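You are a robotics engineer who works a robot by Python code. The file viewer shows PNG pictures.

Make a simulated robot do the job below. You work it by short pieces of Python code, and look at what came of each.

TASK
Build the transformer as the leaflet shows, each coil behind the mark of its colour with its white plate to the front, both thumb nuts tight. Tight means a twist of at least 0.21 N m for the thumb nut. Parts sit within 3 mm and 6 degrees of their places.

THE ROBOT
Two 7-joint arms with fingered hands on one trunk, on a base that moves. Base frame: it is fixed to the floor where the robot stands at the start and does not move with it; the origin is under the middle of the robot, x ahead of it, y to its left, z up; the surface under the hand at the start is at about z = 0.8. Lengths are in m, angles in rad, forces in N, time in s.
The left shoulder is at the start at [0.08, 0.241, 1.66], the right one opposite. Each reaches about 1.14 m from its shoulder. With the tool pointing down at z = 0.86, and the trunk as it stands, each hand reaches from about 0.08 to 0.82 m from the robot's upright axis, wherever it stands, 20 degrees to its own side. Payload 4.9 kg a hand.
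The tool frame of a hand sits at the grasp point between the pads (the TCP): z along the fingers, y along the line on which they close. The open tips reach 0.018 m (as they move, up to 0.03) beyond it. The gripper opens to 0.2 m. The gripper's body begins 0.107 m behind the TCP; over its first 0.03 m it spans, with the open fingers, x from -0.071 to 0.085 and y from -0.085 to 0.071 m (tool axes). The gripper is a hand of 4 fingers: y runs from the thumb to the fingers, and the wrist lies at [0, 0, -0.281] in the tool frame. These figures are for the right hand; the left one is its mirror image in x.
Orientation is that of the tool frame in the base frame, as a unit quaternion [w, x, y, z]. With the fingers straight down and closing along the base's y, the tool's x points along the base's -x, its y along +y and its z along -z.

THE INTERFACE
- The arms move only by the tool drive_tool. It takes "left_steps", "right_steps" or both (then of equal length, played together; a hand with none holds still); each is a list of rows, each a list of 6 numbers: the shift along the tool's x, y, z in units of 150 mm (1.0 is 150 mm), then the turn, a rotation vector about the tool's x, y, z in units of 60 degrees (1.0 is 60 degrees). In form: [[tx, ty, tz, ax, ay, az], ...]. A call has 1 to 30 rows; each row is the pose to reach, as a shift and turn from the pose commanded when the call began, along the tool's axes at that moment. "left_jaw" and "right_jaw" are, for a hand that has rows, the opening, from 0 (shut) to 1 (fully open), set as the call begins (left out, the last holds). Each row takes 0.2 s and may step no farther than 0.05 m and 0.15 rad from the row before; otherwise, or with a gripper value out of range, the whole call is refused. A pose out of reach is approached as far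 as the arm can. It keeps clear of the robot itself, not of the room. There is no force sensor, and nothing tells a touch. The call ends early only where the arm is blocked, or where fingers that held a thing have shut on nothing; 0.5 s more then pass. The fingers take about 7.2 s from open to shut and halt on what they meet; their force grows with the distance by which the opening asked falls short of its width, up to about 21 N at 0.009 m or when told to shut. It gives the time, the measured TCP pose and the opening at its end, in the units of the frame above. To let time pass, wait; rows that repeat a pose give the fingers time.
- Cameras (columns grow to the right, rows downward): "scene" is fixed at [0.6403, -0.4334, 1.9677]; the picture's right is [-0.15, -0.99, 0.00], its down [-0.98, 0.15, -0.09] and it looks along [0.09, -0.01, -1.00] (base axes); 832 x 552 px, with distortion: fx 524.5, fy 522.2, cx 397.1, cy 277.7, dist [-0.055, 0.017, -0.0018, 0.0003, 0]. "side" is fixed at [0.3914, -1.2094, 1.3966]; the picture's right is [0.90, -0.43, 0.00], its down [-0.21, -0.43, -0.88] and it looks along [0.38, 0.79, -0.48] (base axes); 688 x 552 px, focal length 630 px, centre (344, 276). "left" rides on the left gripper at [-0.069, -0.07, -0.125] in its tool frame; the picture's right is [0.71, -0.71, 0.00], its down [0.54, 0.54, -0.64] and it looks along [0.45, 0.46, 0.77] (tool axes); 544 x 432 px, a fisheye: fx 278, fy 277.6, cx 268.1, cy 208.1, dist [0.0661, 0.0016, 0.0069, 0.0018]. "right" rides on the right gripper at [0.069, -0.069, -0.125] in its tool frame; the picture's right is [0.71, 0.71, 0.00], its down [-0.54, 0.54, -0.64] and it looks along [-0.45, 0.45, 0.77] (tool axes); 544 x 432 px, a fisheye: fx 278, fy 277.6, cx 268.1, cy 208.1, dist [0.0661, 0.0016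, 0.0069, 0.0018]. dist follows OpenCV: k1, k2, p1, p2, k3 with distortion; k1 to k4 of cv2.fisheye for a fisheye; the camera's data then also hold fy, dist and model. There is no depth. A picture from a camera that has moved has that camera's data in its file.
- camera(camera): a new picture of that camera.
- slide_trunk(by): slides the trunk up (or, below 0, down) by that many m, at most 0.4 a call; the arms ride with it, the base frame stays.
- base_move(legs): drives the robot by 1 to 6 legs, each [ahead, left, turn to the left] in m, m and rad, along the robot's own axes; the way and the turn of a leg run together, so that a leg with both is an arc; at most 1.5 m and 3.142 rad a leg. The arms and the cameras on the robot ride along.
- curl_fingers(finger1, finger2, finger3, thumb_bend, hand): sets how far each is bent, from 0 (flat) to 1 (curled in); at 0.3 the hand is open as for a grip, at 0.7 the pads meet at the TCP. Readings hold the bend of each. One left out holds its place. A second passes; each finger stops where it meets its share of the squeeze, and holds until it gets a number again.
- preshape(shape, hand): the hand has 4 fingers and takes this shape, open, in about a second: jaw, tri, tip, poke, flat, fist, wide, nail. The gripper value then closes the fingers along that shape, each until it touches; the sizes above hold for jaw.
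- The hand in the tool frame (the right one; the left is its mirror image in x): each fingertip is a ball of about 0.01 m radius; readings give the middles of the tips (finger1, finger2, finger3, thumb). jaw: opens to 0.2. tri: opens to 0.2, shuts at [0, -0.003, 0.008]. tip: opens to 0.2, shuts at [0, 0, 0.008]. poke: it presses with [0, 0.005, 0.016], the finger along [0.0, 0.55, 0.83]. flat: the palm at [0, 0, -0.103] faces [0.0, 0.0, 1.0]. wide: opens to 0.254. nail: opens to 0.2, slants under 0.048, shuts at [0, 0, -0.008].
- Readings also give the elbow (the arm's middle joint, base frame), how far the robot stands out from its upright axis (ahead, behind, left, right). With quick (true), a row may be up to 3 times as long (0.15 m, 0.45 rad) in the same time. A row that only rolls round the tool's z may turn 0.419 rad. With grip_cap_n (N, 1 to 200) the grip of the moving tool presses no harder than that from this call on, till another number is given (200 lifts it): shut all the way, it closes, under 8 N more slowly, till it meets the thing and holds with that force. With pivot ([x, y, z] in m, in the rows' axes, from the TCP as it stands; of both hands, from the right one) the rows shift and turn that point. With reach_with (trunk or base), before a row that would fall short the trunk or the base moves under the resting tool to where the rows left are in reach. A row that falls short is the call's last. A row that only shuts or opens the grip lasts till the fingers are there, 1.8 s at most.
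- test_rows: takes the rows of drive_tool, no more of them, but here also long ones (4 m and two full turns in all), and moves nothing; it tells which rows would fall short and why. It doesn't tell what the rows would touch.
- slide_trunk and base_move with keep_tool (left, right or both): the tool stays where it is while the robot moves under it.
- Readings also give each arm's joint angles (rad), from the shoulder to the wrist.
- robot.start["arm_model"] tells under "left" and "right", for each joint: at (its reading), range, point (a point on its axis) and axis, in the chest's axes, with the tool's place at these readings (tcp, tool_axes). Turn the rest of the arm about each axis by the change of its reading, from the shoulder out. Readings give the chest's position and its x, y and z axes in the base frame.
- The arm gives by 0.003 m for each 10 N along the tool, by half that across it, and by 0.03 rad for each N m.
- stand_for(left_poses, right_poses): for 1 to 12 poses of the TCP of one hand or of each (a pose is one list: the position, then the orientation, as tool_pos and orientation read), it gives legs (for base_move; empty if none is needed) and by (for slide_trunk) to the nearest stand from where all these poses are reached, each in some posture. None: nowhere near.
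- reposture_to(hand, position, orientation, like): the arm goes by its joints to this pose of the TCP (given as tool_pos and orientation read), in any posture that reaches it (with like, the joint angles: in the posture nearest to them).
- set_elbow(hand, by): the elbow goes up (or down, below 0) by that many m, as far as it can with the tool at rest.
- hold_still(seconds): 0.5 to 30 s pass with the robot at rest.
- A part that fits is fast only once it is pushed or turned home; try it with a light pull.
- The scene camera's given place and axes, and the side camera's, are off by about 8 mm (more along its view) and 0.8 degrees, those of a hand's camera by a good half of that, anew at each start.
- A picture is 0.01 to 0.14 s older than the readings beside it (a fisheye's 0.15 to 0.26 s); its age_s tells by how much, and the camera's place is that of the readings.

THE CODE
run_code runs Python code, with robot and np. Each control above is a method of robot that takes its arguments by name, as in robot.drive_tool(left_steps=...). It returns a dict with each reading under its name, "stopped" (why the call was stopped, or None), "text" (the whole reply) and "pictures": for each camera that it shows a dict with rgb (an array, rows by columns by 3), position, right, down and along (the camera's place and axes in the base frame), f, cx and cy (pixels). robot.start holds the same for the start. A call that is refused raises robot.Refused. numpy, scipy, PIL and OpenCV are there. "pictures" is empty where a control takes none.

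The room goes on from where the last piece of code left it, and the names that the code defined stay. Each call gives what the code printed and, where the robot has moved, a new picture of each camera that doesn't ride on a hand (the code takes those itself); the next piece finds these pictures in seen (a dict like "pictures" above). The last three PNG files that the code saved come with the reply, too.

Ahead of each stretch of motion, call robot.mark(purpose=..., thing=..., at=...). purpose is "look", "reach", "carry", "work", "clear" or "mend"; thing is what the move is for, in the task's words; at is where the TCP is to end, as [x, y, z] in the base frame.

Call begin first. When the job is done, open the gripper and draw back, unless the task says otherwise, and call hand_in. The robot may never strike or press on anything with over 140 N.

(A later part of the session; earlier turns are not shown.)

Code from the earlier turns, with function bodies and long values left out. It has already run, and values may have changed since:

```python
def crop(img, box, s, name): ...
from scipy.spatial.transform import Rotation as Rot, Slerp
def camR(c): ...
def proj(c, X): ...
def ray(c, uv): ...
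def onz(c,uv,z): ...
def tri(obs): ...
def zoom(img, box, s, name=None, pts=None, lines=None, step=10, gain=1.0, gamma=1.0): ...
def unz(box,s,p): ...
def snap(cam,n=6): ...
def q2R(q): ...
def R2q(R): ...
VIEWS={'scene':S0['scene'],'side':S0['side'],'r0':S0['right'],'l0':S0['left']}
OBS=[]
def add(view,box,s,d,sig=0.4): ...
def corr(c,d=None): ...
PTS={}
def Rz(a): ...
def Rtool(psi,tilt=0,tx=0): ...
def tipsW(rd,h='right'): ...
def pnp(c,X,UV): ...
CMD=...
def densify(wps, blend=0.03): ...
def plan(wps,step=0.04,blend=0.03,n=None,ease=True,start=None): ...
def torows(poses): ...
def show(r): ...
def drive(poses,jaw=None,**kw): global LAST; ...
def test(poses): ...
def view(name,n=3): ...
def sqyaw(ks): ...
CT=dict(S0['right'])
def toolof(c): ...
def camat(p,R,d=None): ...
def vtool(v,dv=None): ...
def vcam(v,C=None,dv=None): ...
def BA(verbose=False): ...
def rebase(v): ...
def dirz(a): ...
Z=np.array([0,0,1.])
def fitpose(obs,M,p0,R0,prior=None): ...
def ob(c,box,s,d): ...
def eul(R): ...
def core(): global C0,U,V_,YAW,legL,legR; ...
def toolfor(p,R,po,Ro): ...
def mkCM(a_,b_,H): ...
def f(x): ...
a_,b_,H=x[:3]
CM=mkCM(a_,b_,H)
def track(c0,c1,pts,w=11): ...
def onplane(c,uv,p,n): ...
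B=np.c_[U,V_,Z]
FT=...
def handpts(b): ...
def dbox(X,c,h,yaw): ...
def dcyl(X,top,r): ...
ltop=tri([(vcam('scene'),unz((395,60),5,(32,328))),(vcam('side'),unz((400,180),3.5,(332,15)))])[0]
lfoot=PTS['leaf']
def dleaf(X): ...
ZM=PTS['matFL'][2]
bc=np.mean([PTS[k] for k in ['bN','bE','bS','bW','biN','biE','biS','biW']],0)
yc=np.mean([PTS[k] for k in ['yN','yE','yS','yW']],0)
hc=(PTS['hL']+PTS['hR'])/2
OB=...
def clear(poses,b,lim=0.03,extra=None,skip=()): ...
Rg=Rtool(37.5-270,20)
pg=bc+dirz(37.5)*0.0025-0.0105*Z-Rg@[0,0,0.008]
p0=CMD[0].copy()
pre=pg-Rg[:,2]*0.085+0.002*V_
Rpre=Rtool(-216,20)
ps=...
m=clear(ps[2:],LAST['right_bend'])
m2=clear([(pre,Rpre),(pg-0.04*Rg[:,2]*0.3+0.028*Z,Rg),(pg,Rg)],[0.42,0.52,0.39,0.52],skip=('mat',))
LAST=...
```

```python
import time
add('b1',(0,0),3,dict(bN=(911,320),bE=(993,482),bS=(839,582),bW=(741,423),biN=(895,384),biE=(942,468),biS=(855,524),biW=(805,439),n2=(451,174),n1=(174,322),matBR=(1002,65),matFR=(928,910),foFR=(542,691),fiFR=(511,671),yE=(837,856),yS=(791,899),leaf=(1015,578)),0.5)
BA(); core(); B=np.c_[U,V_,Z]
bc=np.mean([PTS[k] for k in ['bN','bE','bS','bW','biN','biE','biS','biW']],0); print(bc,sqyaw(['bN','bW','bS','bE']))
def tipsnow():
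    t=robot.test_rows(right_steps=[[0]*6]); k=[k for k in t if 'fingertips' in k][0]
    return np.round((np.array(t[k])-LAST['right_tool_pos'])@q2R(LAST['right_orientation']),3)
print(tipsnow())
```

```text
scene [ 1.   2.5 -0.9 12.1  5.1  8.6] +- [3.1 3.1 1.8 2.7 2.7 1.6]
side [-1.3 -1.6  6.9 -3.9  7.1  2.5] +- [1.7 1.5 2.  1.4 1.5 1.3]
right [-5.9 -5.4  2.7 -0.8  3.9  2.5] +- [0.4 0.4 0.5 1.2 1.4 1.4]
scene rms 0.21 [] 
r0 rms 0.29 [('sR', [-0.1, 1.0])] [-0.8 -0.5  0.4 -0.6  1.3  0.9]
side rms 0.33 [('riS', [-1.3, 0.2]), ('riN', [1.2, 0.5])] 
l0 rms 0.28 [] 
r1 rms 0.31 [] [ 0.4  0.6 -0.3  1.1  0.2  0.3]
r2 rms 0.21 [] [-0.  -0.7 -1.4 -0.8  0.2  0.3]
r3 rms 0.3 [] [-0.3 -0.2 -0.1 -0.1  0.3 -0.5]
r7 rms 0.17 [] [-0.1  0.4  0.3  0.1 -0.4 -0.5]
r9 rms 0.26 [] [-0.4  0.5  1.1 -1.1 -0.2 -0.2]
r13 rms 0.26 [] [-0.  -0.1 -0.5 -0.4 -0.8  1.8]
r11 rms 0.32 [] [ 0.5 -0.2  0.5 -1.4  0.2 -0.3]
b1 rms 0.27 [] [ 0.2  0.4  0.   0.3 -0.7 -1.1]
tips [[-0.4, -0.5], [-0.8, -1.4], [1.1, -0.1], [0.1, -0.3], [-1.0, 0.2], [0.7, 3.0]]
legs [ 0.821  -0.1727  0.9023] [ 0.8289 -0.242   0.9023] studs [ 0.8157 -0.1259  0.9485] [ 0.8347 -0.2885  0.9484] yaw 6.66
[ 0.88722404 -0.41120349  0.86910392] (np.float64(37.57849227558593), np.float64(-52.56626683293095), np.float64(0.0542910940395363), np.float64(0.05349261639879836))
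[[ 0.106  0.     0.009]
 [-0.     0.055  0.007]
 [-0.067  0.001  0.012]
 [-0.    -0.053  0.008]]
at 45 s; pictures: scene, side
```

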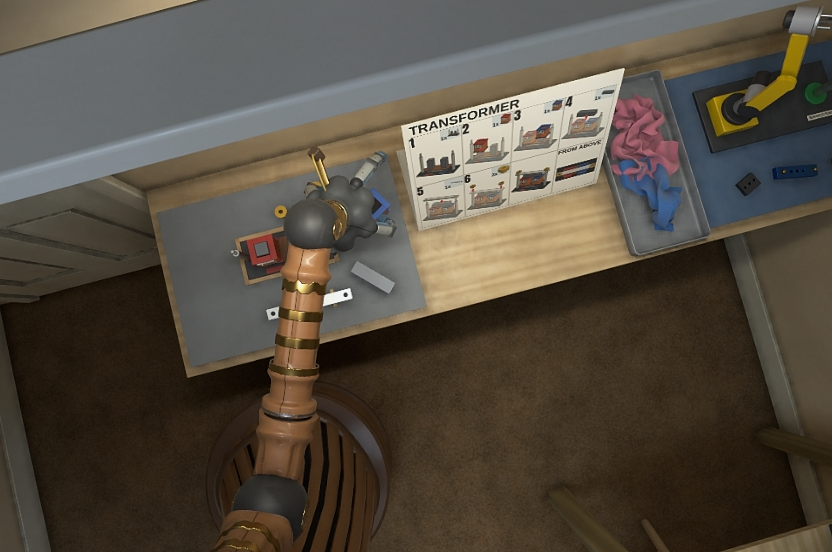

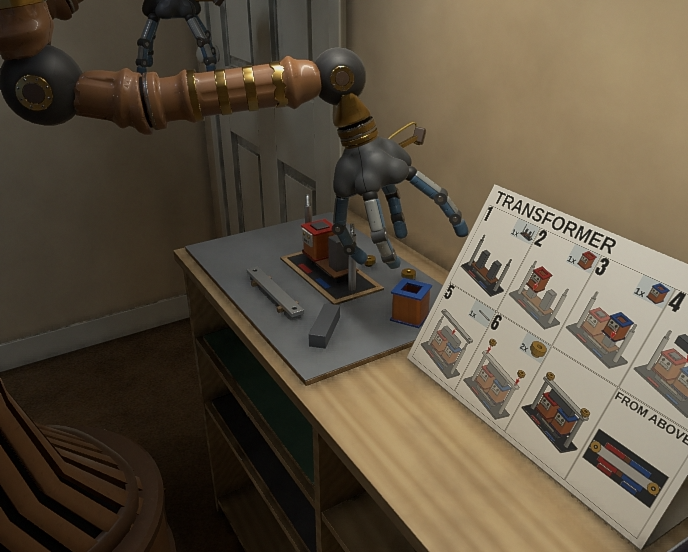

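```python
r=robot.curl_fingers(finger1=0.39,finger2=0.53,finger3=0.39,thumb_bend=0.53,hand='right'); LAST=r; show(r)
rebase('b1')
pg=bc+dirz(37.5)*0.0025-0.0105*Z-Rg@[0,0,0.008]
ps=plan([(pg-0.012*Rg[:,2]+0.028*Z,Rg),(pg,Rg)],step=0.018)
if clear(ps,LAST['right_bend'])>0.0005:
    r=drive(ps)
    c=view('b2'); 
    zoom(c['rgb'],(0,0,544,432),3,'a.png',step=20,gain=1.2,pts=proj(vcam('b2'),[PTS[k] for k in ['bN','bE','bS','bW','n2']]))
```

```text
t 46.8 stopped None pos [0.8717, -0.3828, 0.9461] err mm [ 2.1 -0.4  0.1] mrad [ 2.8 -0.5  3.2]
 w 0.096 fingers [0.35, 0.53, 0.39, 0.53] [[0.0984, 0.0003, 0.0093], [0.0001, 0.052, 0.0075], [-0.0864, -0.0004, 0.0084], [0.0002, -0.0522, 0.0086]]
 q [0.14, 0.0, 0.66, 1.669, -0.117, -1.337, 1.927] elbow [0.3901, -0.214, 1.2142] chest [0.1636, -0.032, 1.6593]
rebase [0.9 0.9 0.7] [ 1.3 -3.7  3.5]
{'mat': (3.0, 'f3', 8), 'leaflet': (-4.7, 'f1', 8), 'postR': (18.2, 'f3', 5), 'frame': (22.2, 'f3', 8), 'blue': (11.0, 'f2', 6.75)}
at 47 s; pictures: scene, side
```

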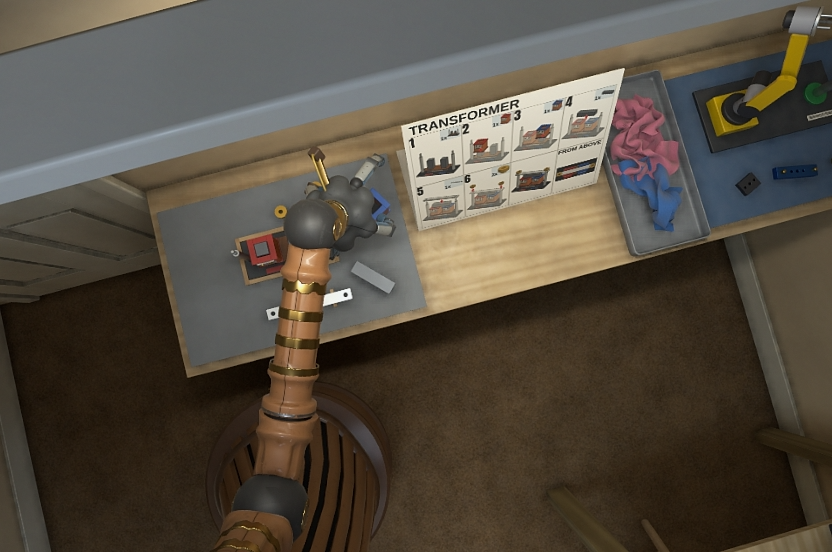

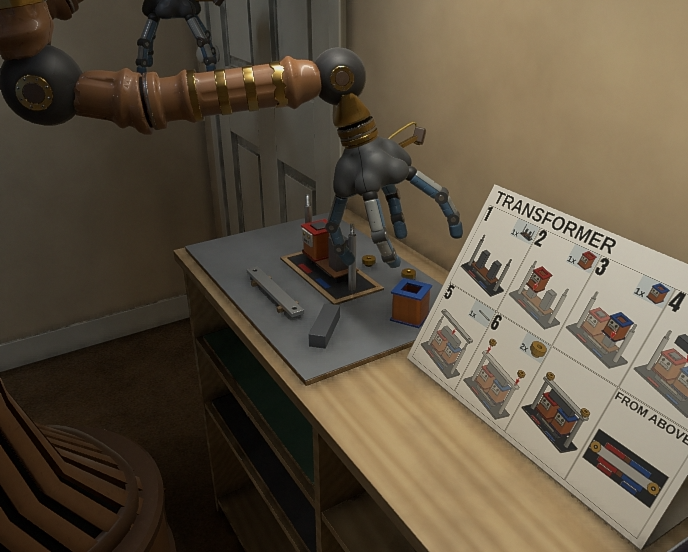

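```python
def dleaf2(X):
    e=ltop-lfoot; n=np.cross(V_,e); n/=np.linalg.norm(n); n*=np.sign(n[2])
    q=np.c_[(X-ltop)@V_,np.abs((X-lfoot)@n+.004)-.006,X[:,2]-ltop[2]]
    return np.minimum(np.linalg.norm(np.maximum(q,0),axis=1)+np.minimum(q.max(1),0),dleaf(X+0.03*V_))
OB['leaflet']=dleaf2
Rg=Rtool(39-270,20); pg=bc+dirz(39)*0.0025-0.0105*Z-Rg@[0,0,0.008]
ps=plan([(pg-0.03*Rg[:,2]+0.008*Z,Rg),(pg,Rg)],step=0.018)
if clear(ps,LAST['right_bend'])>0.0005:
    r=drive(ps)
    c=view('b2'); 
    zoom(c['rgb'],(0,0,544,432),3,'a.png',step=20,gain=1.2,pts=proj(vcam('b2'),[PTS[k] for k in ['bN','bE','bS','bW','n2']]))
```

```text
{'mat': (3.0, 'f3', 8), 'leaflet': (16.0, 'f1', 5), 'postR': (17.4, 'f3', 5), 'frame': (23.2, 'f3', 8), 'blue': (11.0, 'f2', 8)}
t 49.2 stopped None pos [0.8896, -0.4092, 0.8652] err mm [ 2.2 -1.7 -0.9] mrad [-3.7  3.4  1. ]
 w 0.0875 fingers [0.39, 0.53, 0.39, 0.53] [[0.0876, -0.0001, 0.0089], [0.0001, 0.052, 0.0075], [-0.0864, -0.0004, 0.0084], [0.0002, -0.0522, 0.0086]]
 q [0.129, 0.14, 0.775, 1.349, -0.291, -1.148, 2.147] elbow [0.4475, -0.1933, 1.2232] chest [0.1662, -0.0334, 1.6608]
at 49 s; pictures: scene, side, a.png
```

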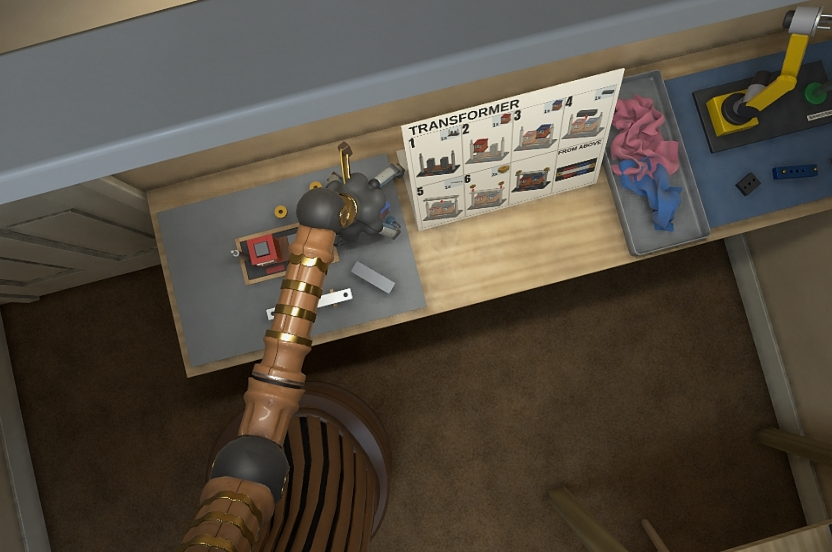

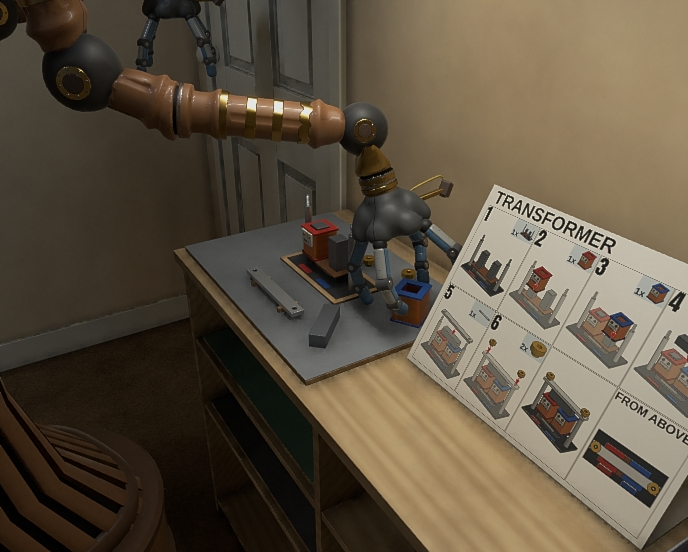

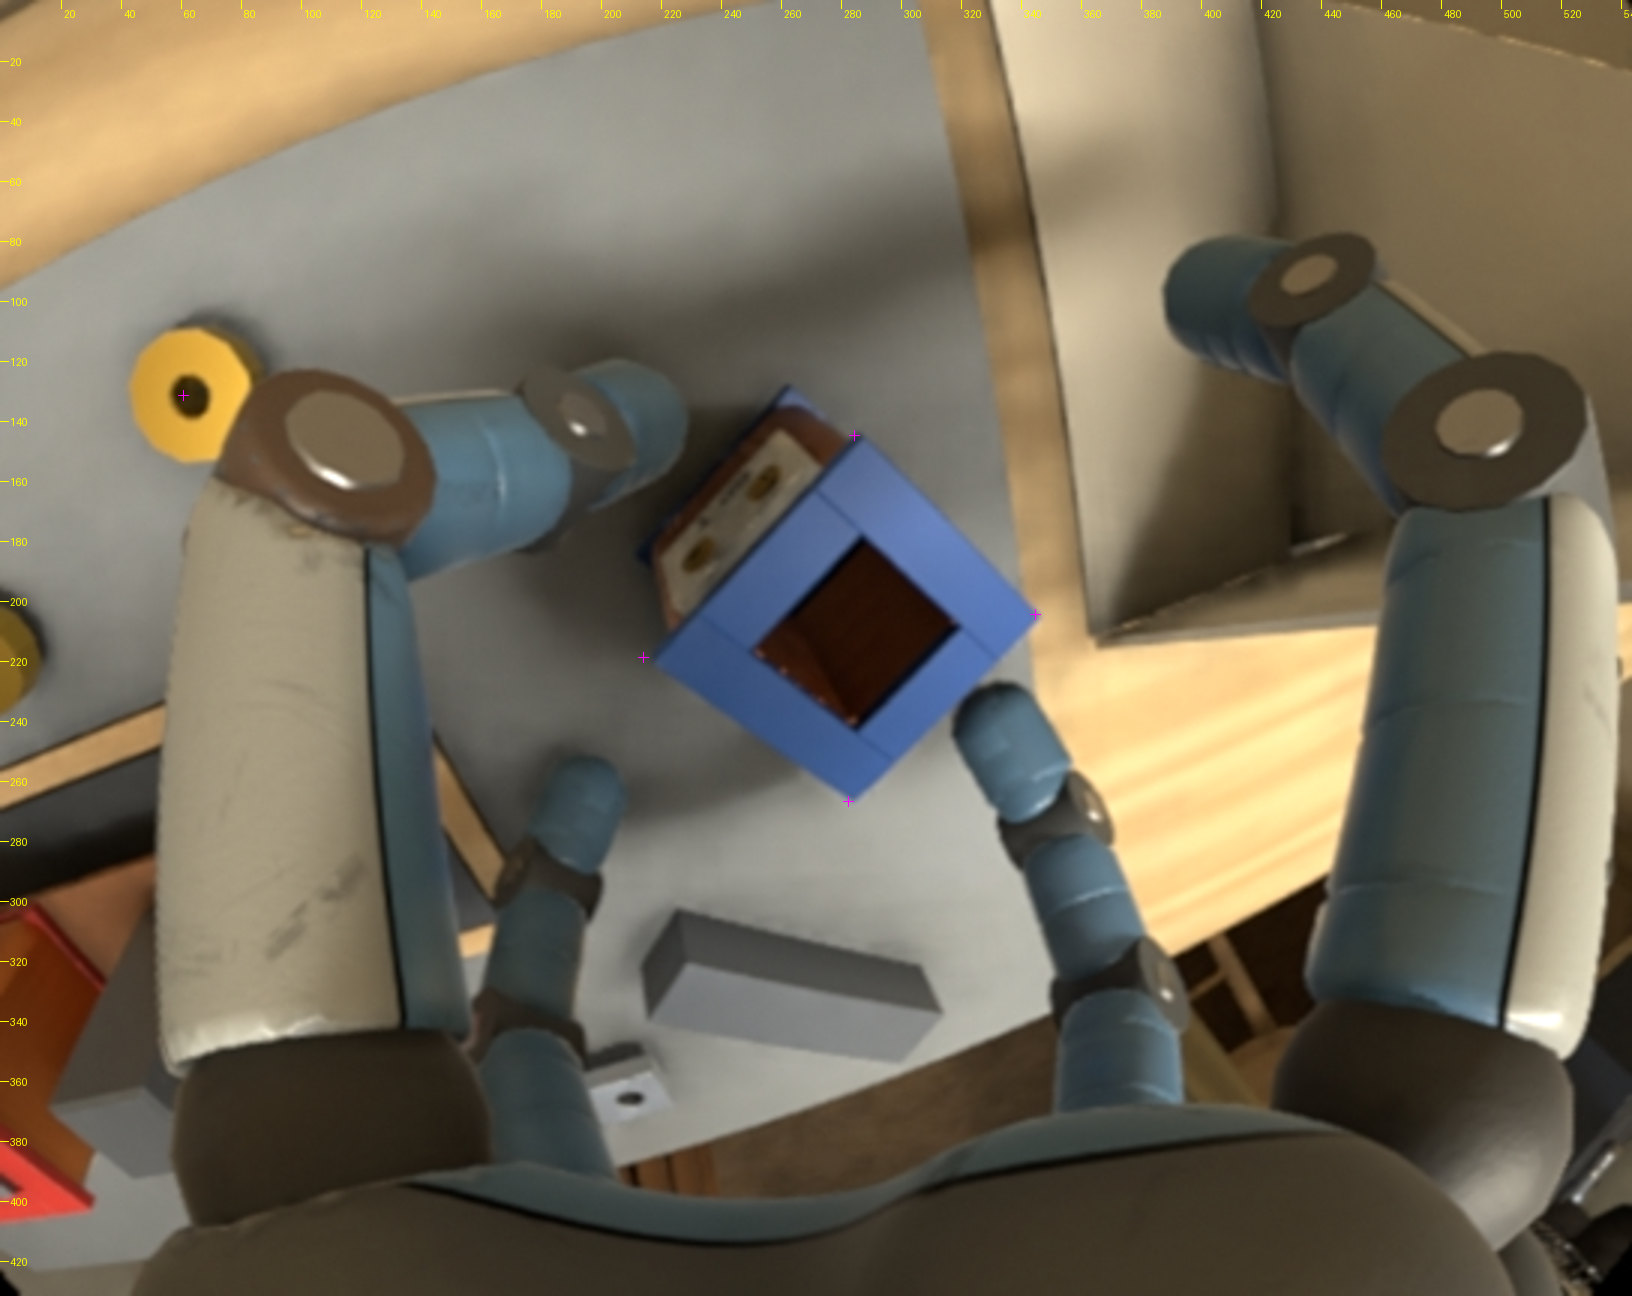

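```python
add('b2',(0,0),3,dict(bN=(862,438),bE=(1040,616),bS=(853,801),bW=(653,661),biN=(862,535),biE=(960,626),biS=(857,732),biW=(748,651),n2=(190,397),yN=(686,960),yE=(944,1013),yS=(901,1063),yW=(648,1020),hR=(630,1098)),0.5)
r=robot.curl_fingers(finger2=0.7,thumb_bend=0.7,hand='right'); LAST=r; show(r)
c=view('b3'); zoom(c['rgb'],(130,60,430,320),4,'a.png',step=20,gain=1.3)
```

```text
t 50.5 stopped None pos [0.8897, -0.4092, 0.8652] err mm [ 2.3 -1.7 -0.9] mrad [-3.7  3.4  1. ]
 w 0.0802 fingers [0.39, 0.57, 0.39, 0.63] [[0.0876, -0.0001, 0.0089], [-0.0002, 0.0407, 0.0112], [-0.0864, -0.0004, 0.0084], [-0.0006, -0.037, 0.0128]]
 q [0.129, 0.14, 0.775, 1.349, -0.29, -1.15, 2.147] elbow [0.4475, -0.1933, 1.2232] chest [0.1663, -0.0335, 1.6608]
at 50 s; pictures: scene, side, a.png
```

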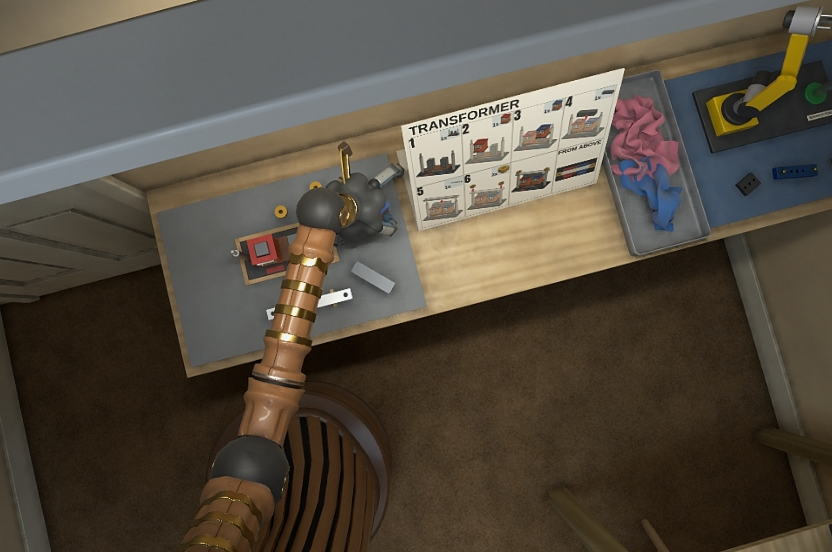

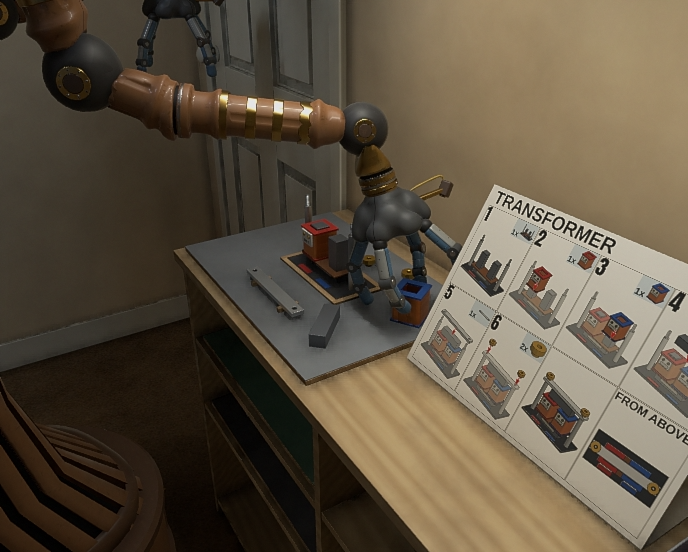

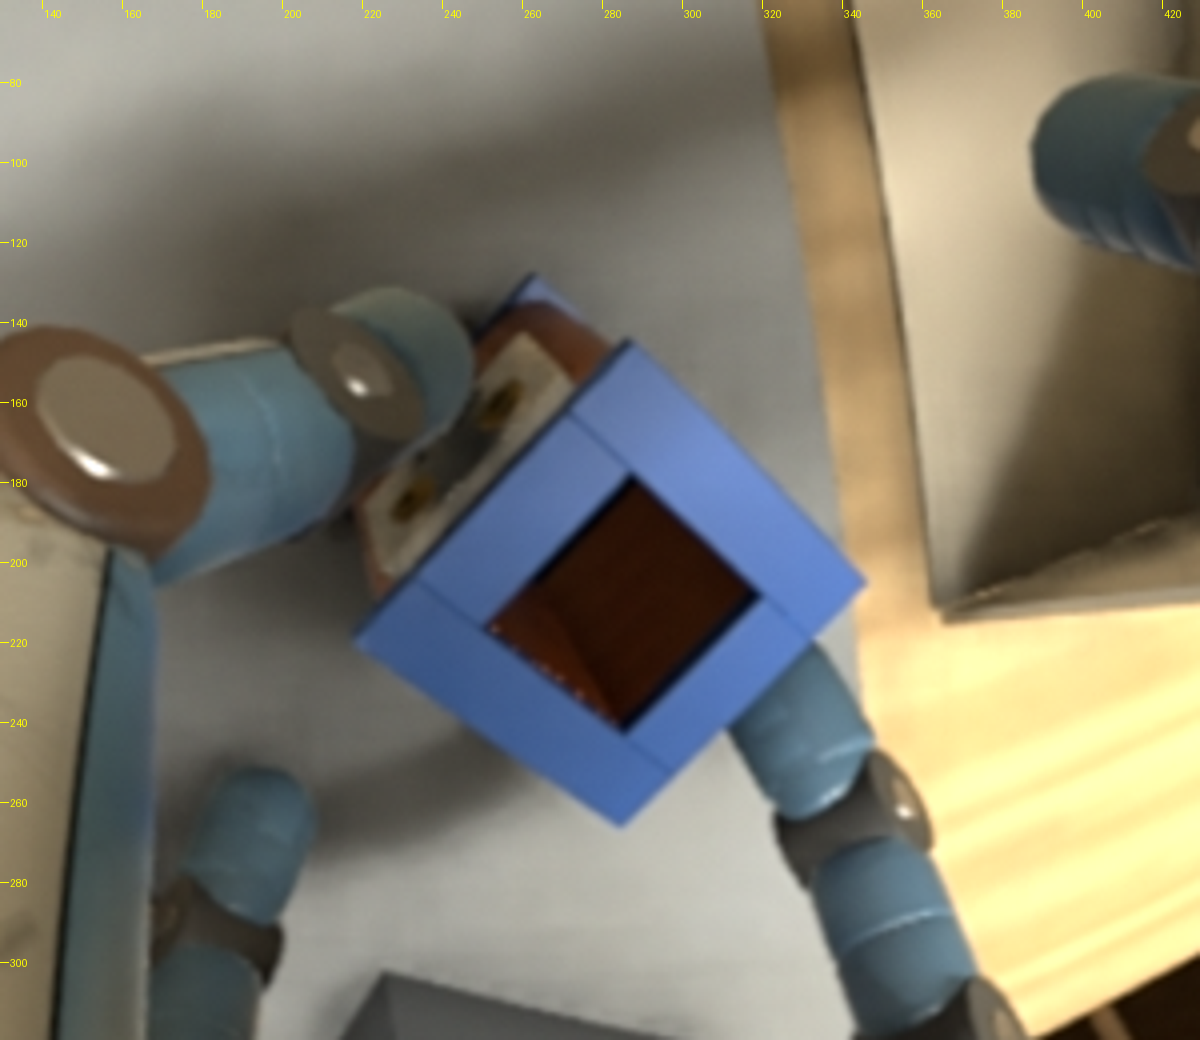

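```python
r=robot.hold_still(seconds=0.8); LAST=r; show(r)
c=view('b3'); zoom(c['rgb'],(130,60,430,320),4,'a.png',step=20,gain=1.3)
```

```text
t 51.3 stopped None pos [0.8905, -0.4082, 0.8679] err mm [ 3.1 -0.7  1.8] mrad [-2.9  1.2  4.1]
 w 0.0786 fingers [0.39, 0.56, 0.39, 0.7] [[0.0876, -0.0001, 0.0089], [0.0002, 0.0395, 0.0149], [-0.0864, -0.0004, 0.0084], [0.0, -0.0329, 0.0164]]
 q [0.127, 0.14, 0.775, 1.353, -0.288, -1.15, 2.147] elbow [0.4428, -0.1948, 1.2208] chest [0.1652, -0.0326, 1.6594]
at 51 s; pictures: scene, side, a.png
```

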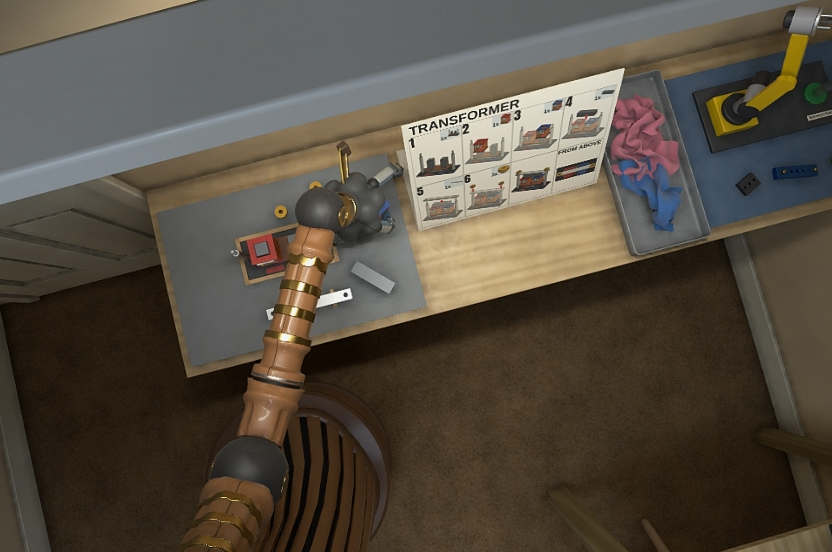

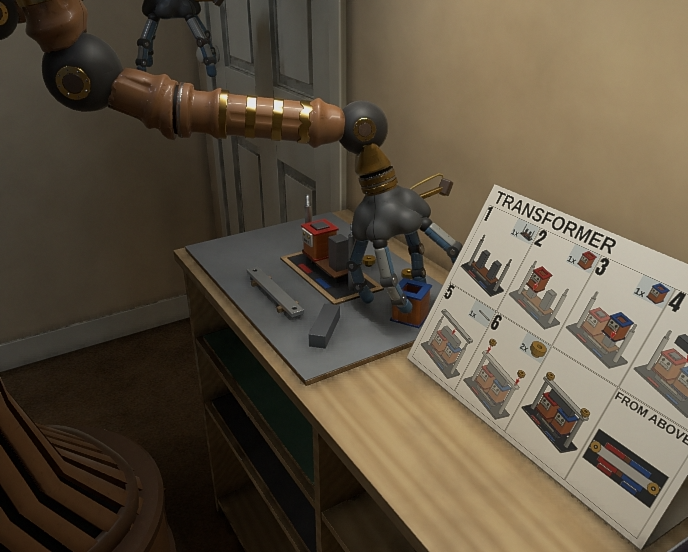

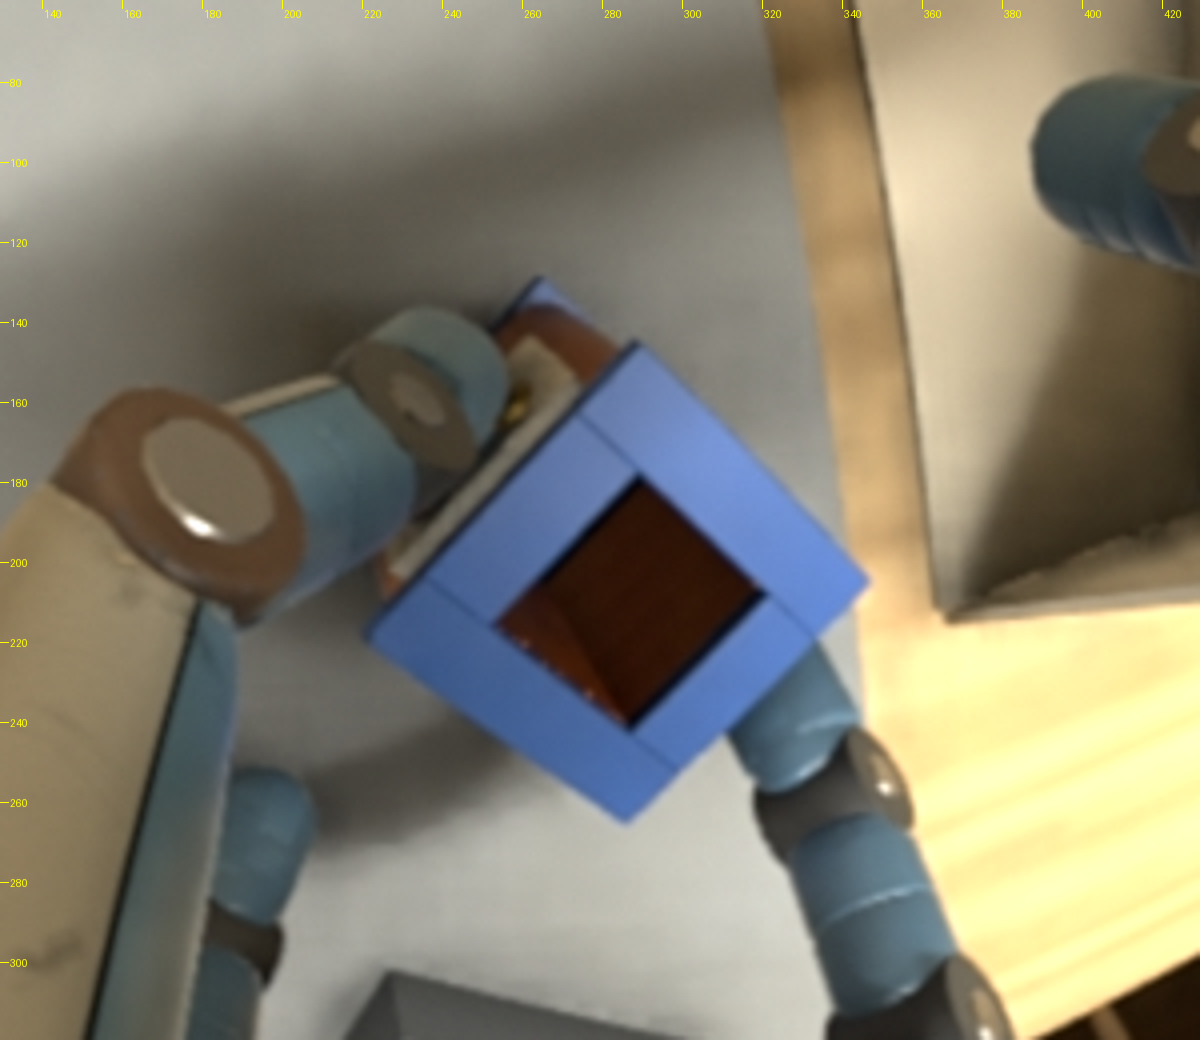

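```python
BA(); core(); B=np.c_[U,V_,Z]
ct=corr(CT)
ob3=dict(E=(637,348),S=(872,579),W=(625,825),N=(364,637),iE=(640,474),iS=(768,594),iW=(630,732),iN=(490,624),bE=(540,274))
pco,Rco=fitpose(ob(ct,(130,60),4,ob3),CM,np.zeros(3),Rg.T@Rz(37.5))
rebase('b2'); pt,Rt=CMD
print(pco,pt+Rt@pco,eul(Rt@Rco))
load=np.array([pco+Rco@[x_*a_,y_*a_,-z_*H] for x_ in(-1,-.5,0,.5,1) for y_ in(-1,-.5,0,.5,1) for z_ in(0,.5,1) if abs(x_)==1 or abs(y_)==1])
p0=pt+Rt@pco; y0=eul(Rt@Rco)[0]; zt=legR[2]+H+0.014
def P_(u,v,z): q=C0+u*U+v*V_; q[2]=z; return q
w=[(pt+0.012*Z,Rt),toolfor(P_(0.005,-0.195,0.925),Rz(y0+25),pco,Rco), toolfor(P_(-0.075,-0.135,zt),Rz(115),pco,Rco),toolfor(P_(-0.07,-0.04,zt+0.006),Rz(YAW+172),pco,Rco), toolfor(np.r_[legR[:2],zt],Rz(YAW+180),pco,Rco)]
ps=plan(w,step=0.036); print(len(ps)); clear(ps,[0.39,.58,.39,.6],extra=load,skip=('blue',)); test(ps)
```

```text
scene [ 1.1  2.4 -1.  12.4  5.1  7.9] +- [3.  3.1 1.8 2.7 2.7 1.5]
side [-1.6 -1.6  6.8 -3.9  6.9  2.1] +- [1.7 1.5 1.9 1.4 1.5 1.3]
right [-5.9 -5.4  2.6 -1.1  4.2  2. ] +- [0.4 0.4 0.4 1.2 1.3 1.4]
scene rms 0.21 [] 
r0 rms 0.3 [('sR', [-0.0, 1.0])] [-0.9 -0.5  0.5 -0.4  1.5  1. ]
side rms 0.33 [('riS', [-1.3, 0.2]), ('riN', [1.2, 0.5])] 
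l0 rms 0.28 [] 
r1 rms 0.31 [] [ 0.2  0.6 -0.3  1.3  0.4  0.3]
r2 rms 0.21 [] [-0.  -0.7 -1.4 -0.7  0.3  0.2]
r3 rms 0.3 [] [-0.4 -0.2 -0.1 -0.1  0.4 -0.6]
r7 rms 0.17 [] [-0.1  0.4  0.3  0.1 -0.4 -0.5]
r9 rms 0.26 [] [-0.3  0.4  1.1 -1.2 -0.2 -0. ]
r13 rms 0.27 [] [ 0.  -0.2 -0.5 -0.5 -0.8  1.8]
r11 rms 0.32 [] [ 0.5 -0.3  0.6 -1.5  0.2 -0.3]
b1 rms 0.3 [] [-0.   0.1  0.1  0.1 -0.4 -1.1]
b2 rms 0.24 [] [ 0.4  0.8 -0.1  0.5 -0.9 -0.1]
tips [[-0.2, -0.5], [-0.6, -1.4], [1.3, 0.0], [0.1, -0.4], [-0.9, 0.2], [0.8, 3.1]]
legs [ 0.821  -0.1729  0.9023] [ 0.8288 -0.2422  0.9023] studs [ 0.8158 -0.1261  0.9485] [ 0.8346 -0.2887  0.9484] yaw 6.63
res [[0.6, -1.1], [0.0, 0.6], [0.3, -0.2], [-0.2, 0.7], [-0.8, 0.2], [-0.9, 0.0], [-0.1, -0.7], [0.8, 0.3], [0.3, 0.1]] sd [0.2 0.2 0.3 3.9 4.5 3.5]
rebase [ 0.9 -1.8 -0.6] [-4.4  0.3  2. ]
[ 0.00166176  0.00480706 -0.00048226] [ 0.88552905 -0.4134187   0.86657077] [37.69  0.39 -0.37]
27
{'mat': (12.7, 'load', 0), 'leaflet': (20.0, 'f1', 0), 'postR': (9.2, 'load', 24.75), 'red': (23.3, 'load', 26), 'legR': (15.1, 'load', 25.25), 'yoke': (29.5, 'f3', 2.5)}
every row is in reach
right fingertips at the last pose, as now bent (base frame): [[0.813, -0.159, 0.995], [0.863, -0.233, 0.958], [0.835, -0.322, 0.936], [0.792, -0.243, 0.958]]
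at 51 s; pictures: scene, side
```

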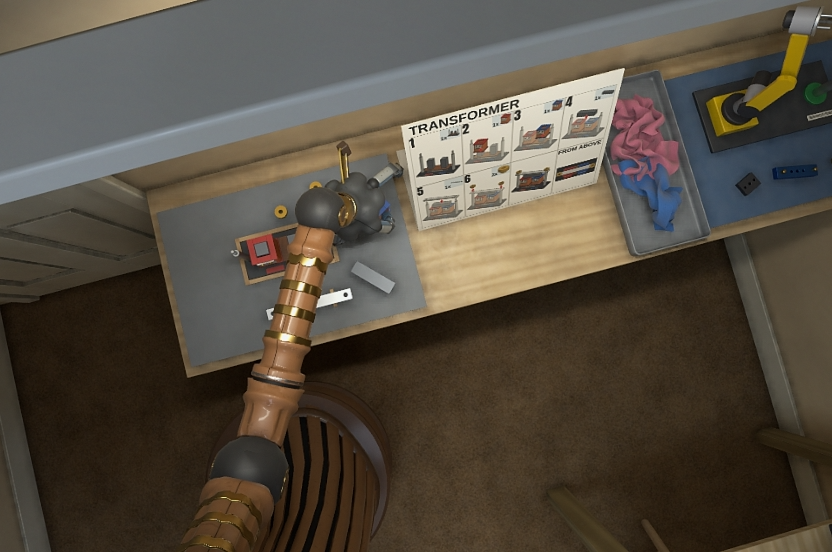

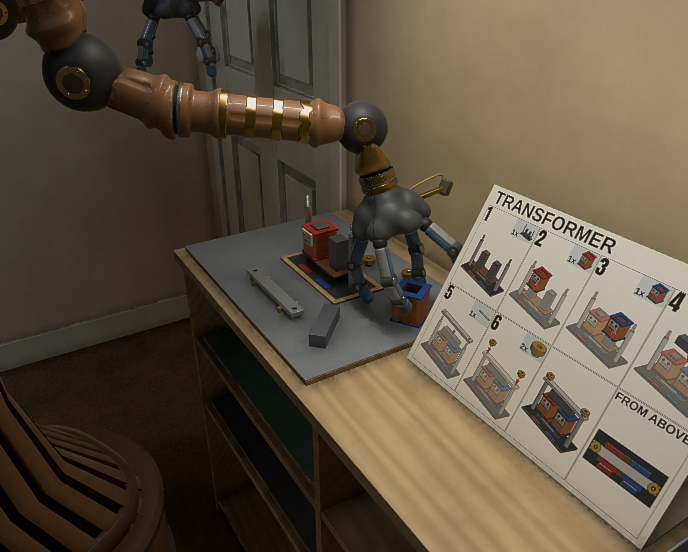

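```python
w[3]=toolfor(P_(-0.075,-0.035,zt+0.008),Rz(YAW+175),pco,Rco)
ps=plan(w,step=0.036)
robot.mark(purpose='carry',thing='blue coil',at=ps[-1][0].tolist())
cp=[unz((130,60),4,ob3[k]) for k in ['iE','iS','iW','iN']]
r=drive(ps[:2]); c=view('b4'); d=track(VIEWS['b3'],c,cp); print(d.round(1).tolist())
if np.abs(d).max()<4:
    r=drive(ps[2:])
    c=view('b5'); print(track(VIEWS['b3'],c,cp).round(1).tolist())
zoom(c['rgb'],(100,0,460,290),4,'a.png',step=20,gain=1.3,gamma=0.85)
S9=snap('side',3); zoom(S9['rgb'],(290,170,375,290),10,'b.png',gain=1.8)
T9=snap('scene',3); zoom(T9['rgb'],(215,205,345,295),10,'c.png',gain=1.4)
```

```text
t 52.8 stopped None pos [0.877, -0.4056, 0.89] err mm [-1.4 -0.2 -0.7] mrad [ 3.3  3.5 -4.3]
 w 0.0751 fingers [0.39, 0.51, 0.39, 0.7] [[0.0876, -0.0001, 0.0089], [-0.0001, 0.0509, 0.017], [-0.0864, -0.0004, 0.0084], [-0.0002, -0.0196, 0.0121]]
 q [0.112, 0.073, 0.759, 1.477, -0.199, -1.213, 2.026] elbow [0.4173, -0.2028, 1.2165] chest [0.1652, -0.0333, 1.66]
[[-12.0, -5.6], [12.0, 11.0], [12.0, 7.2], [-7.0, -9.0]]
at 53 s; pictures: scene, side, a.png, b.png, c.png
```

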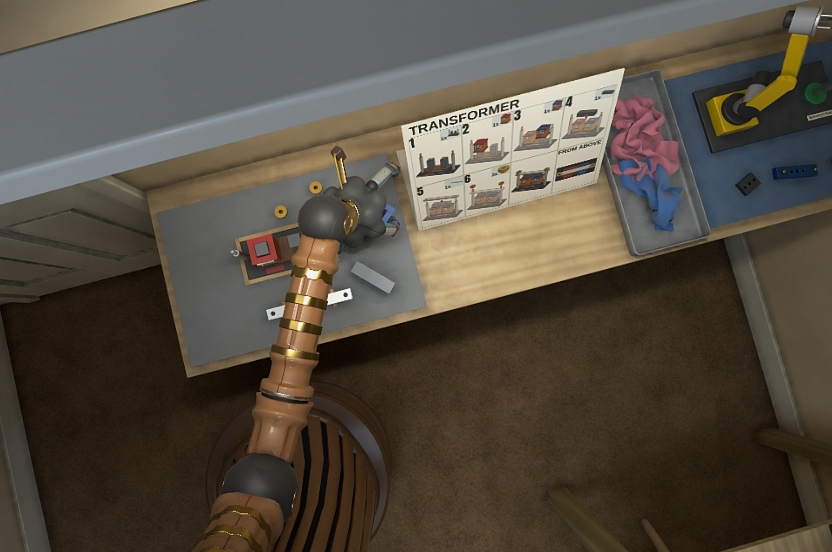

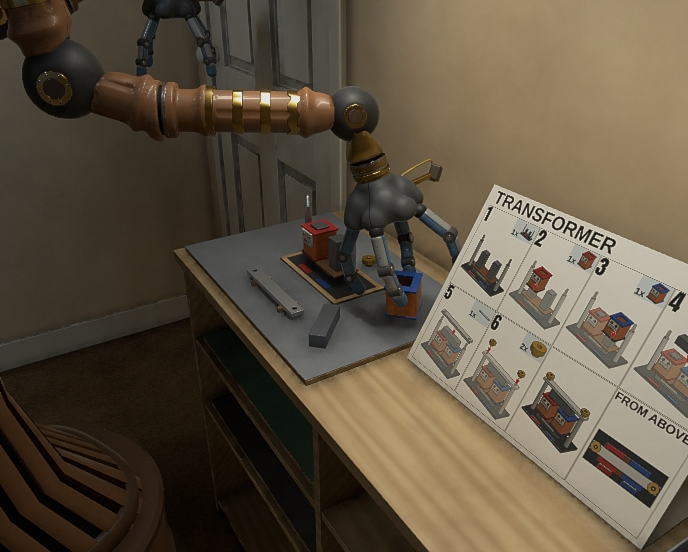

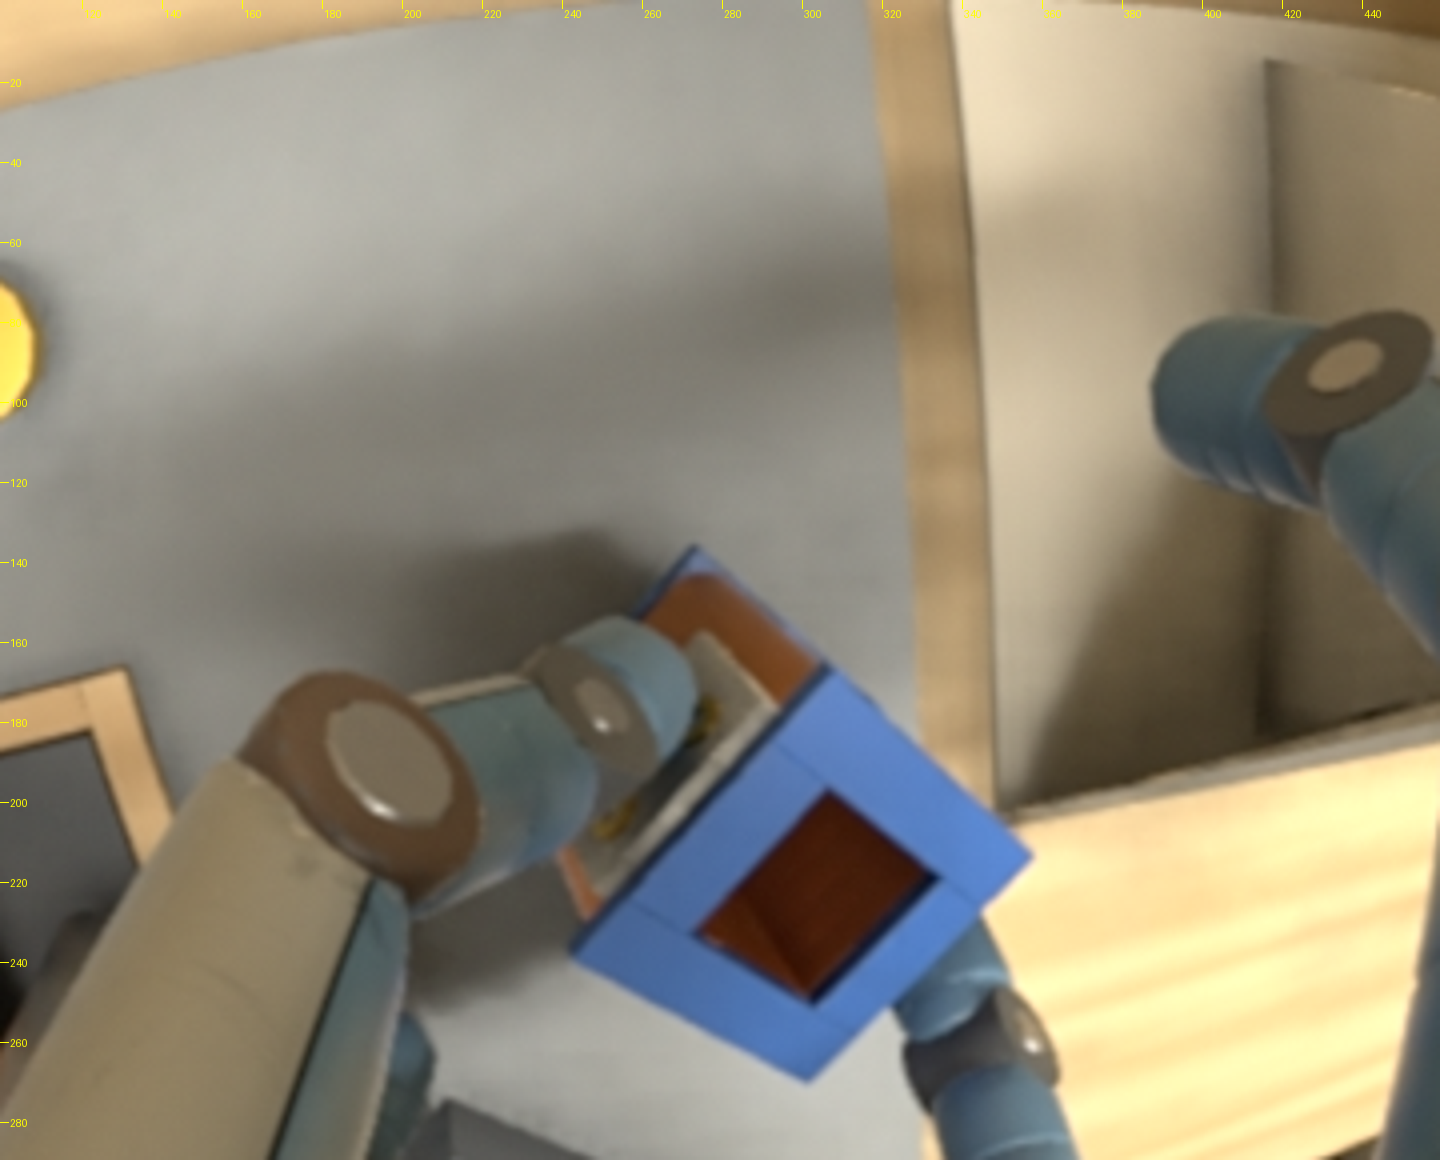

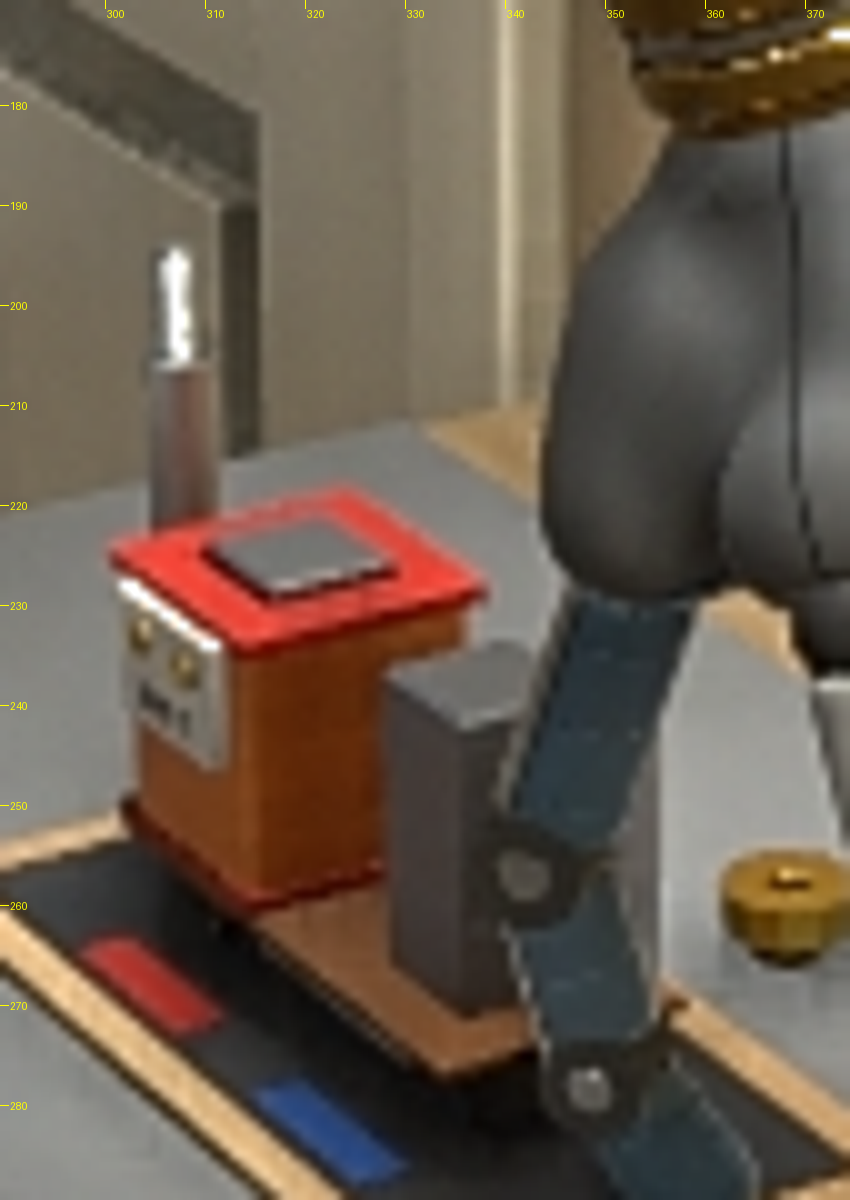

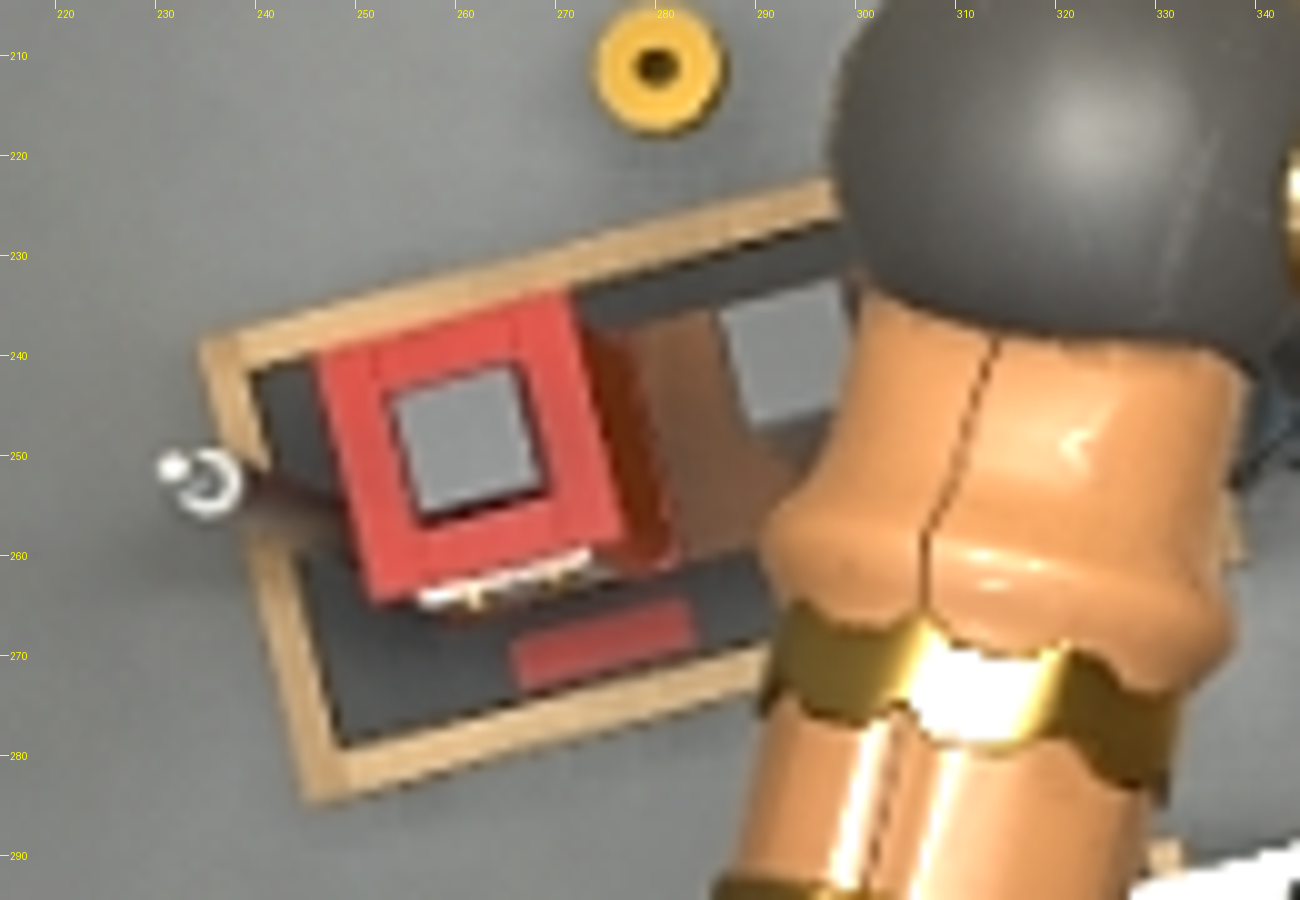

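```python
ob4=dict(E=(834,672),S=(1035,856),W=(808,1084),N=(571,954),iE=(828,787),iS=(943,877),iW=(813,1006),iN=(692,934),bE=(694,543))
pco,Rco=fitpose(ob(ct,(100,0),4,ob4),CM,pco,Rco)
pt,Rt=CMD; print(pco,pt+Rt@pco,eul(Rt@Rco))
cp=[unz((100,0),4,ob4[k]) for k in ['iE','iS','iW','iN']]
time.sleep(1.0)
c=view('b4b'); print(track(VIEWS['b4'],c,cp).round(1).tolist()); print(tipsnow())
S9=snap('side',3); zoom(S9['rgb'],(340,220,460,340),9,'b.png',gain=1.8,pts=[proj(vcam('side'),pt+Rt@(pco+Rco@CM[k]))[0] for k in CM])
```

```text
res [[0.1, -0.5], [0.1, -0.0], [-0.0, -0.0], [0.0, 0.9], [-0.0, 0.1], [-0.9, 0.2], [0.2, -0.2], [0.1, -0.5], [0.5, -0.0]] sd [0.2 0.2 0.3 3.7 4.3 3.5]
[ 0.00126779  0.02023772 -0.00006188] [ 0.86522224 -0.42086641  0.89126015] [47.79 -7.24 -2.29]
[[0.0, 0.0], [0.0, 0.0], [0.0, 0.0], [0.0, 0.0]]
[[ 0.088 -0.001  0.007]
 [ 0.001  0.05   0.016]
 [-0.086 -0.001  0.007]
 [ 0.001 -0.02   0.011]]
at 53 s; pictures: scene, side, b.png
```

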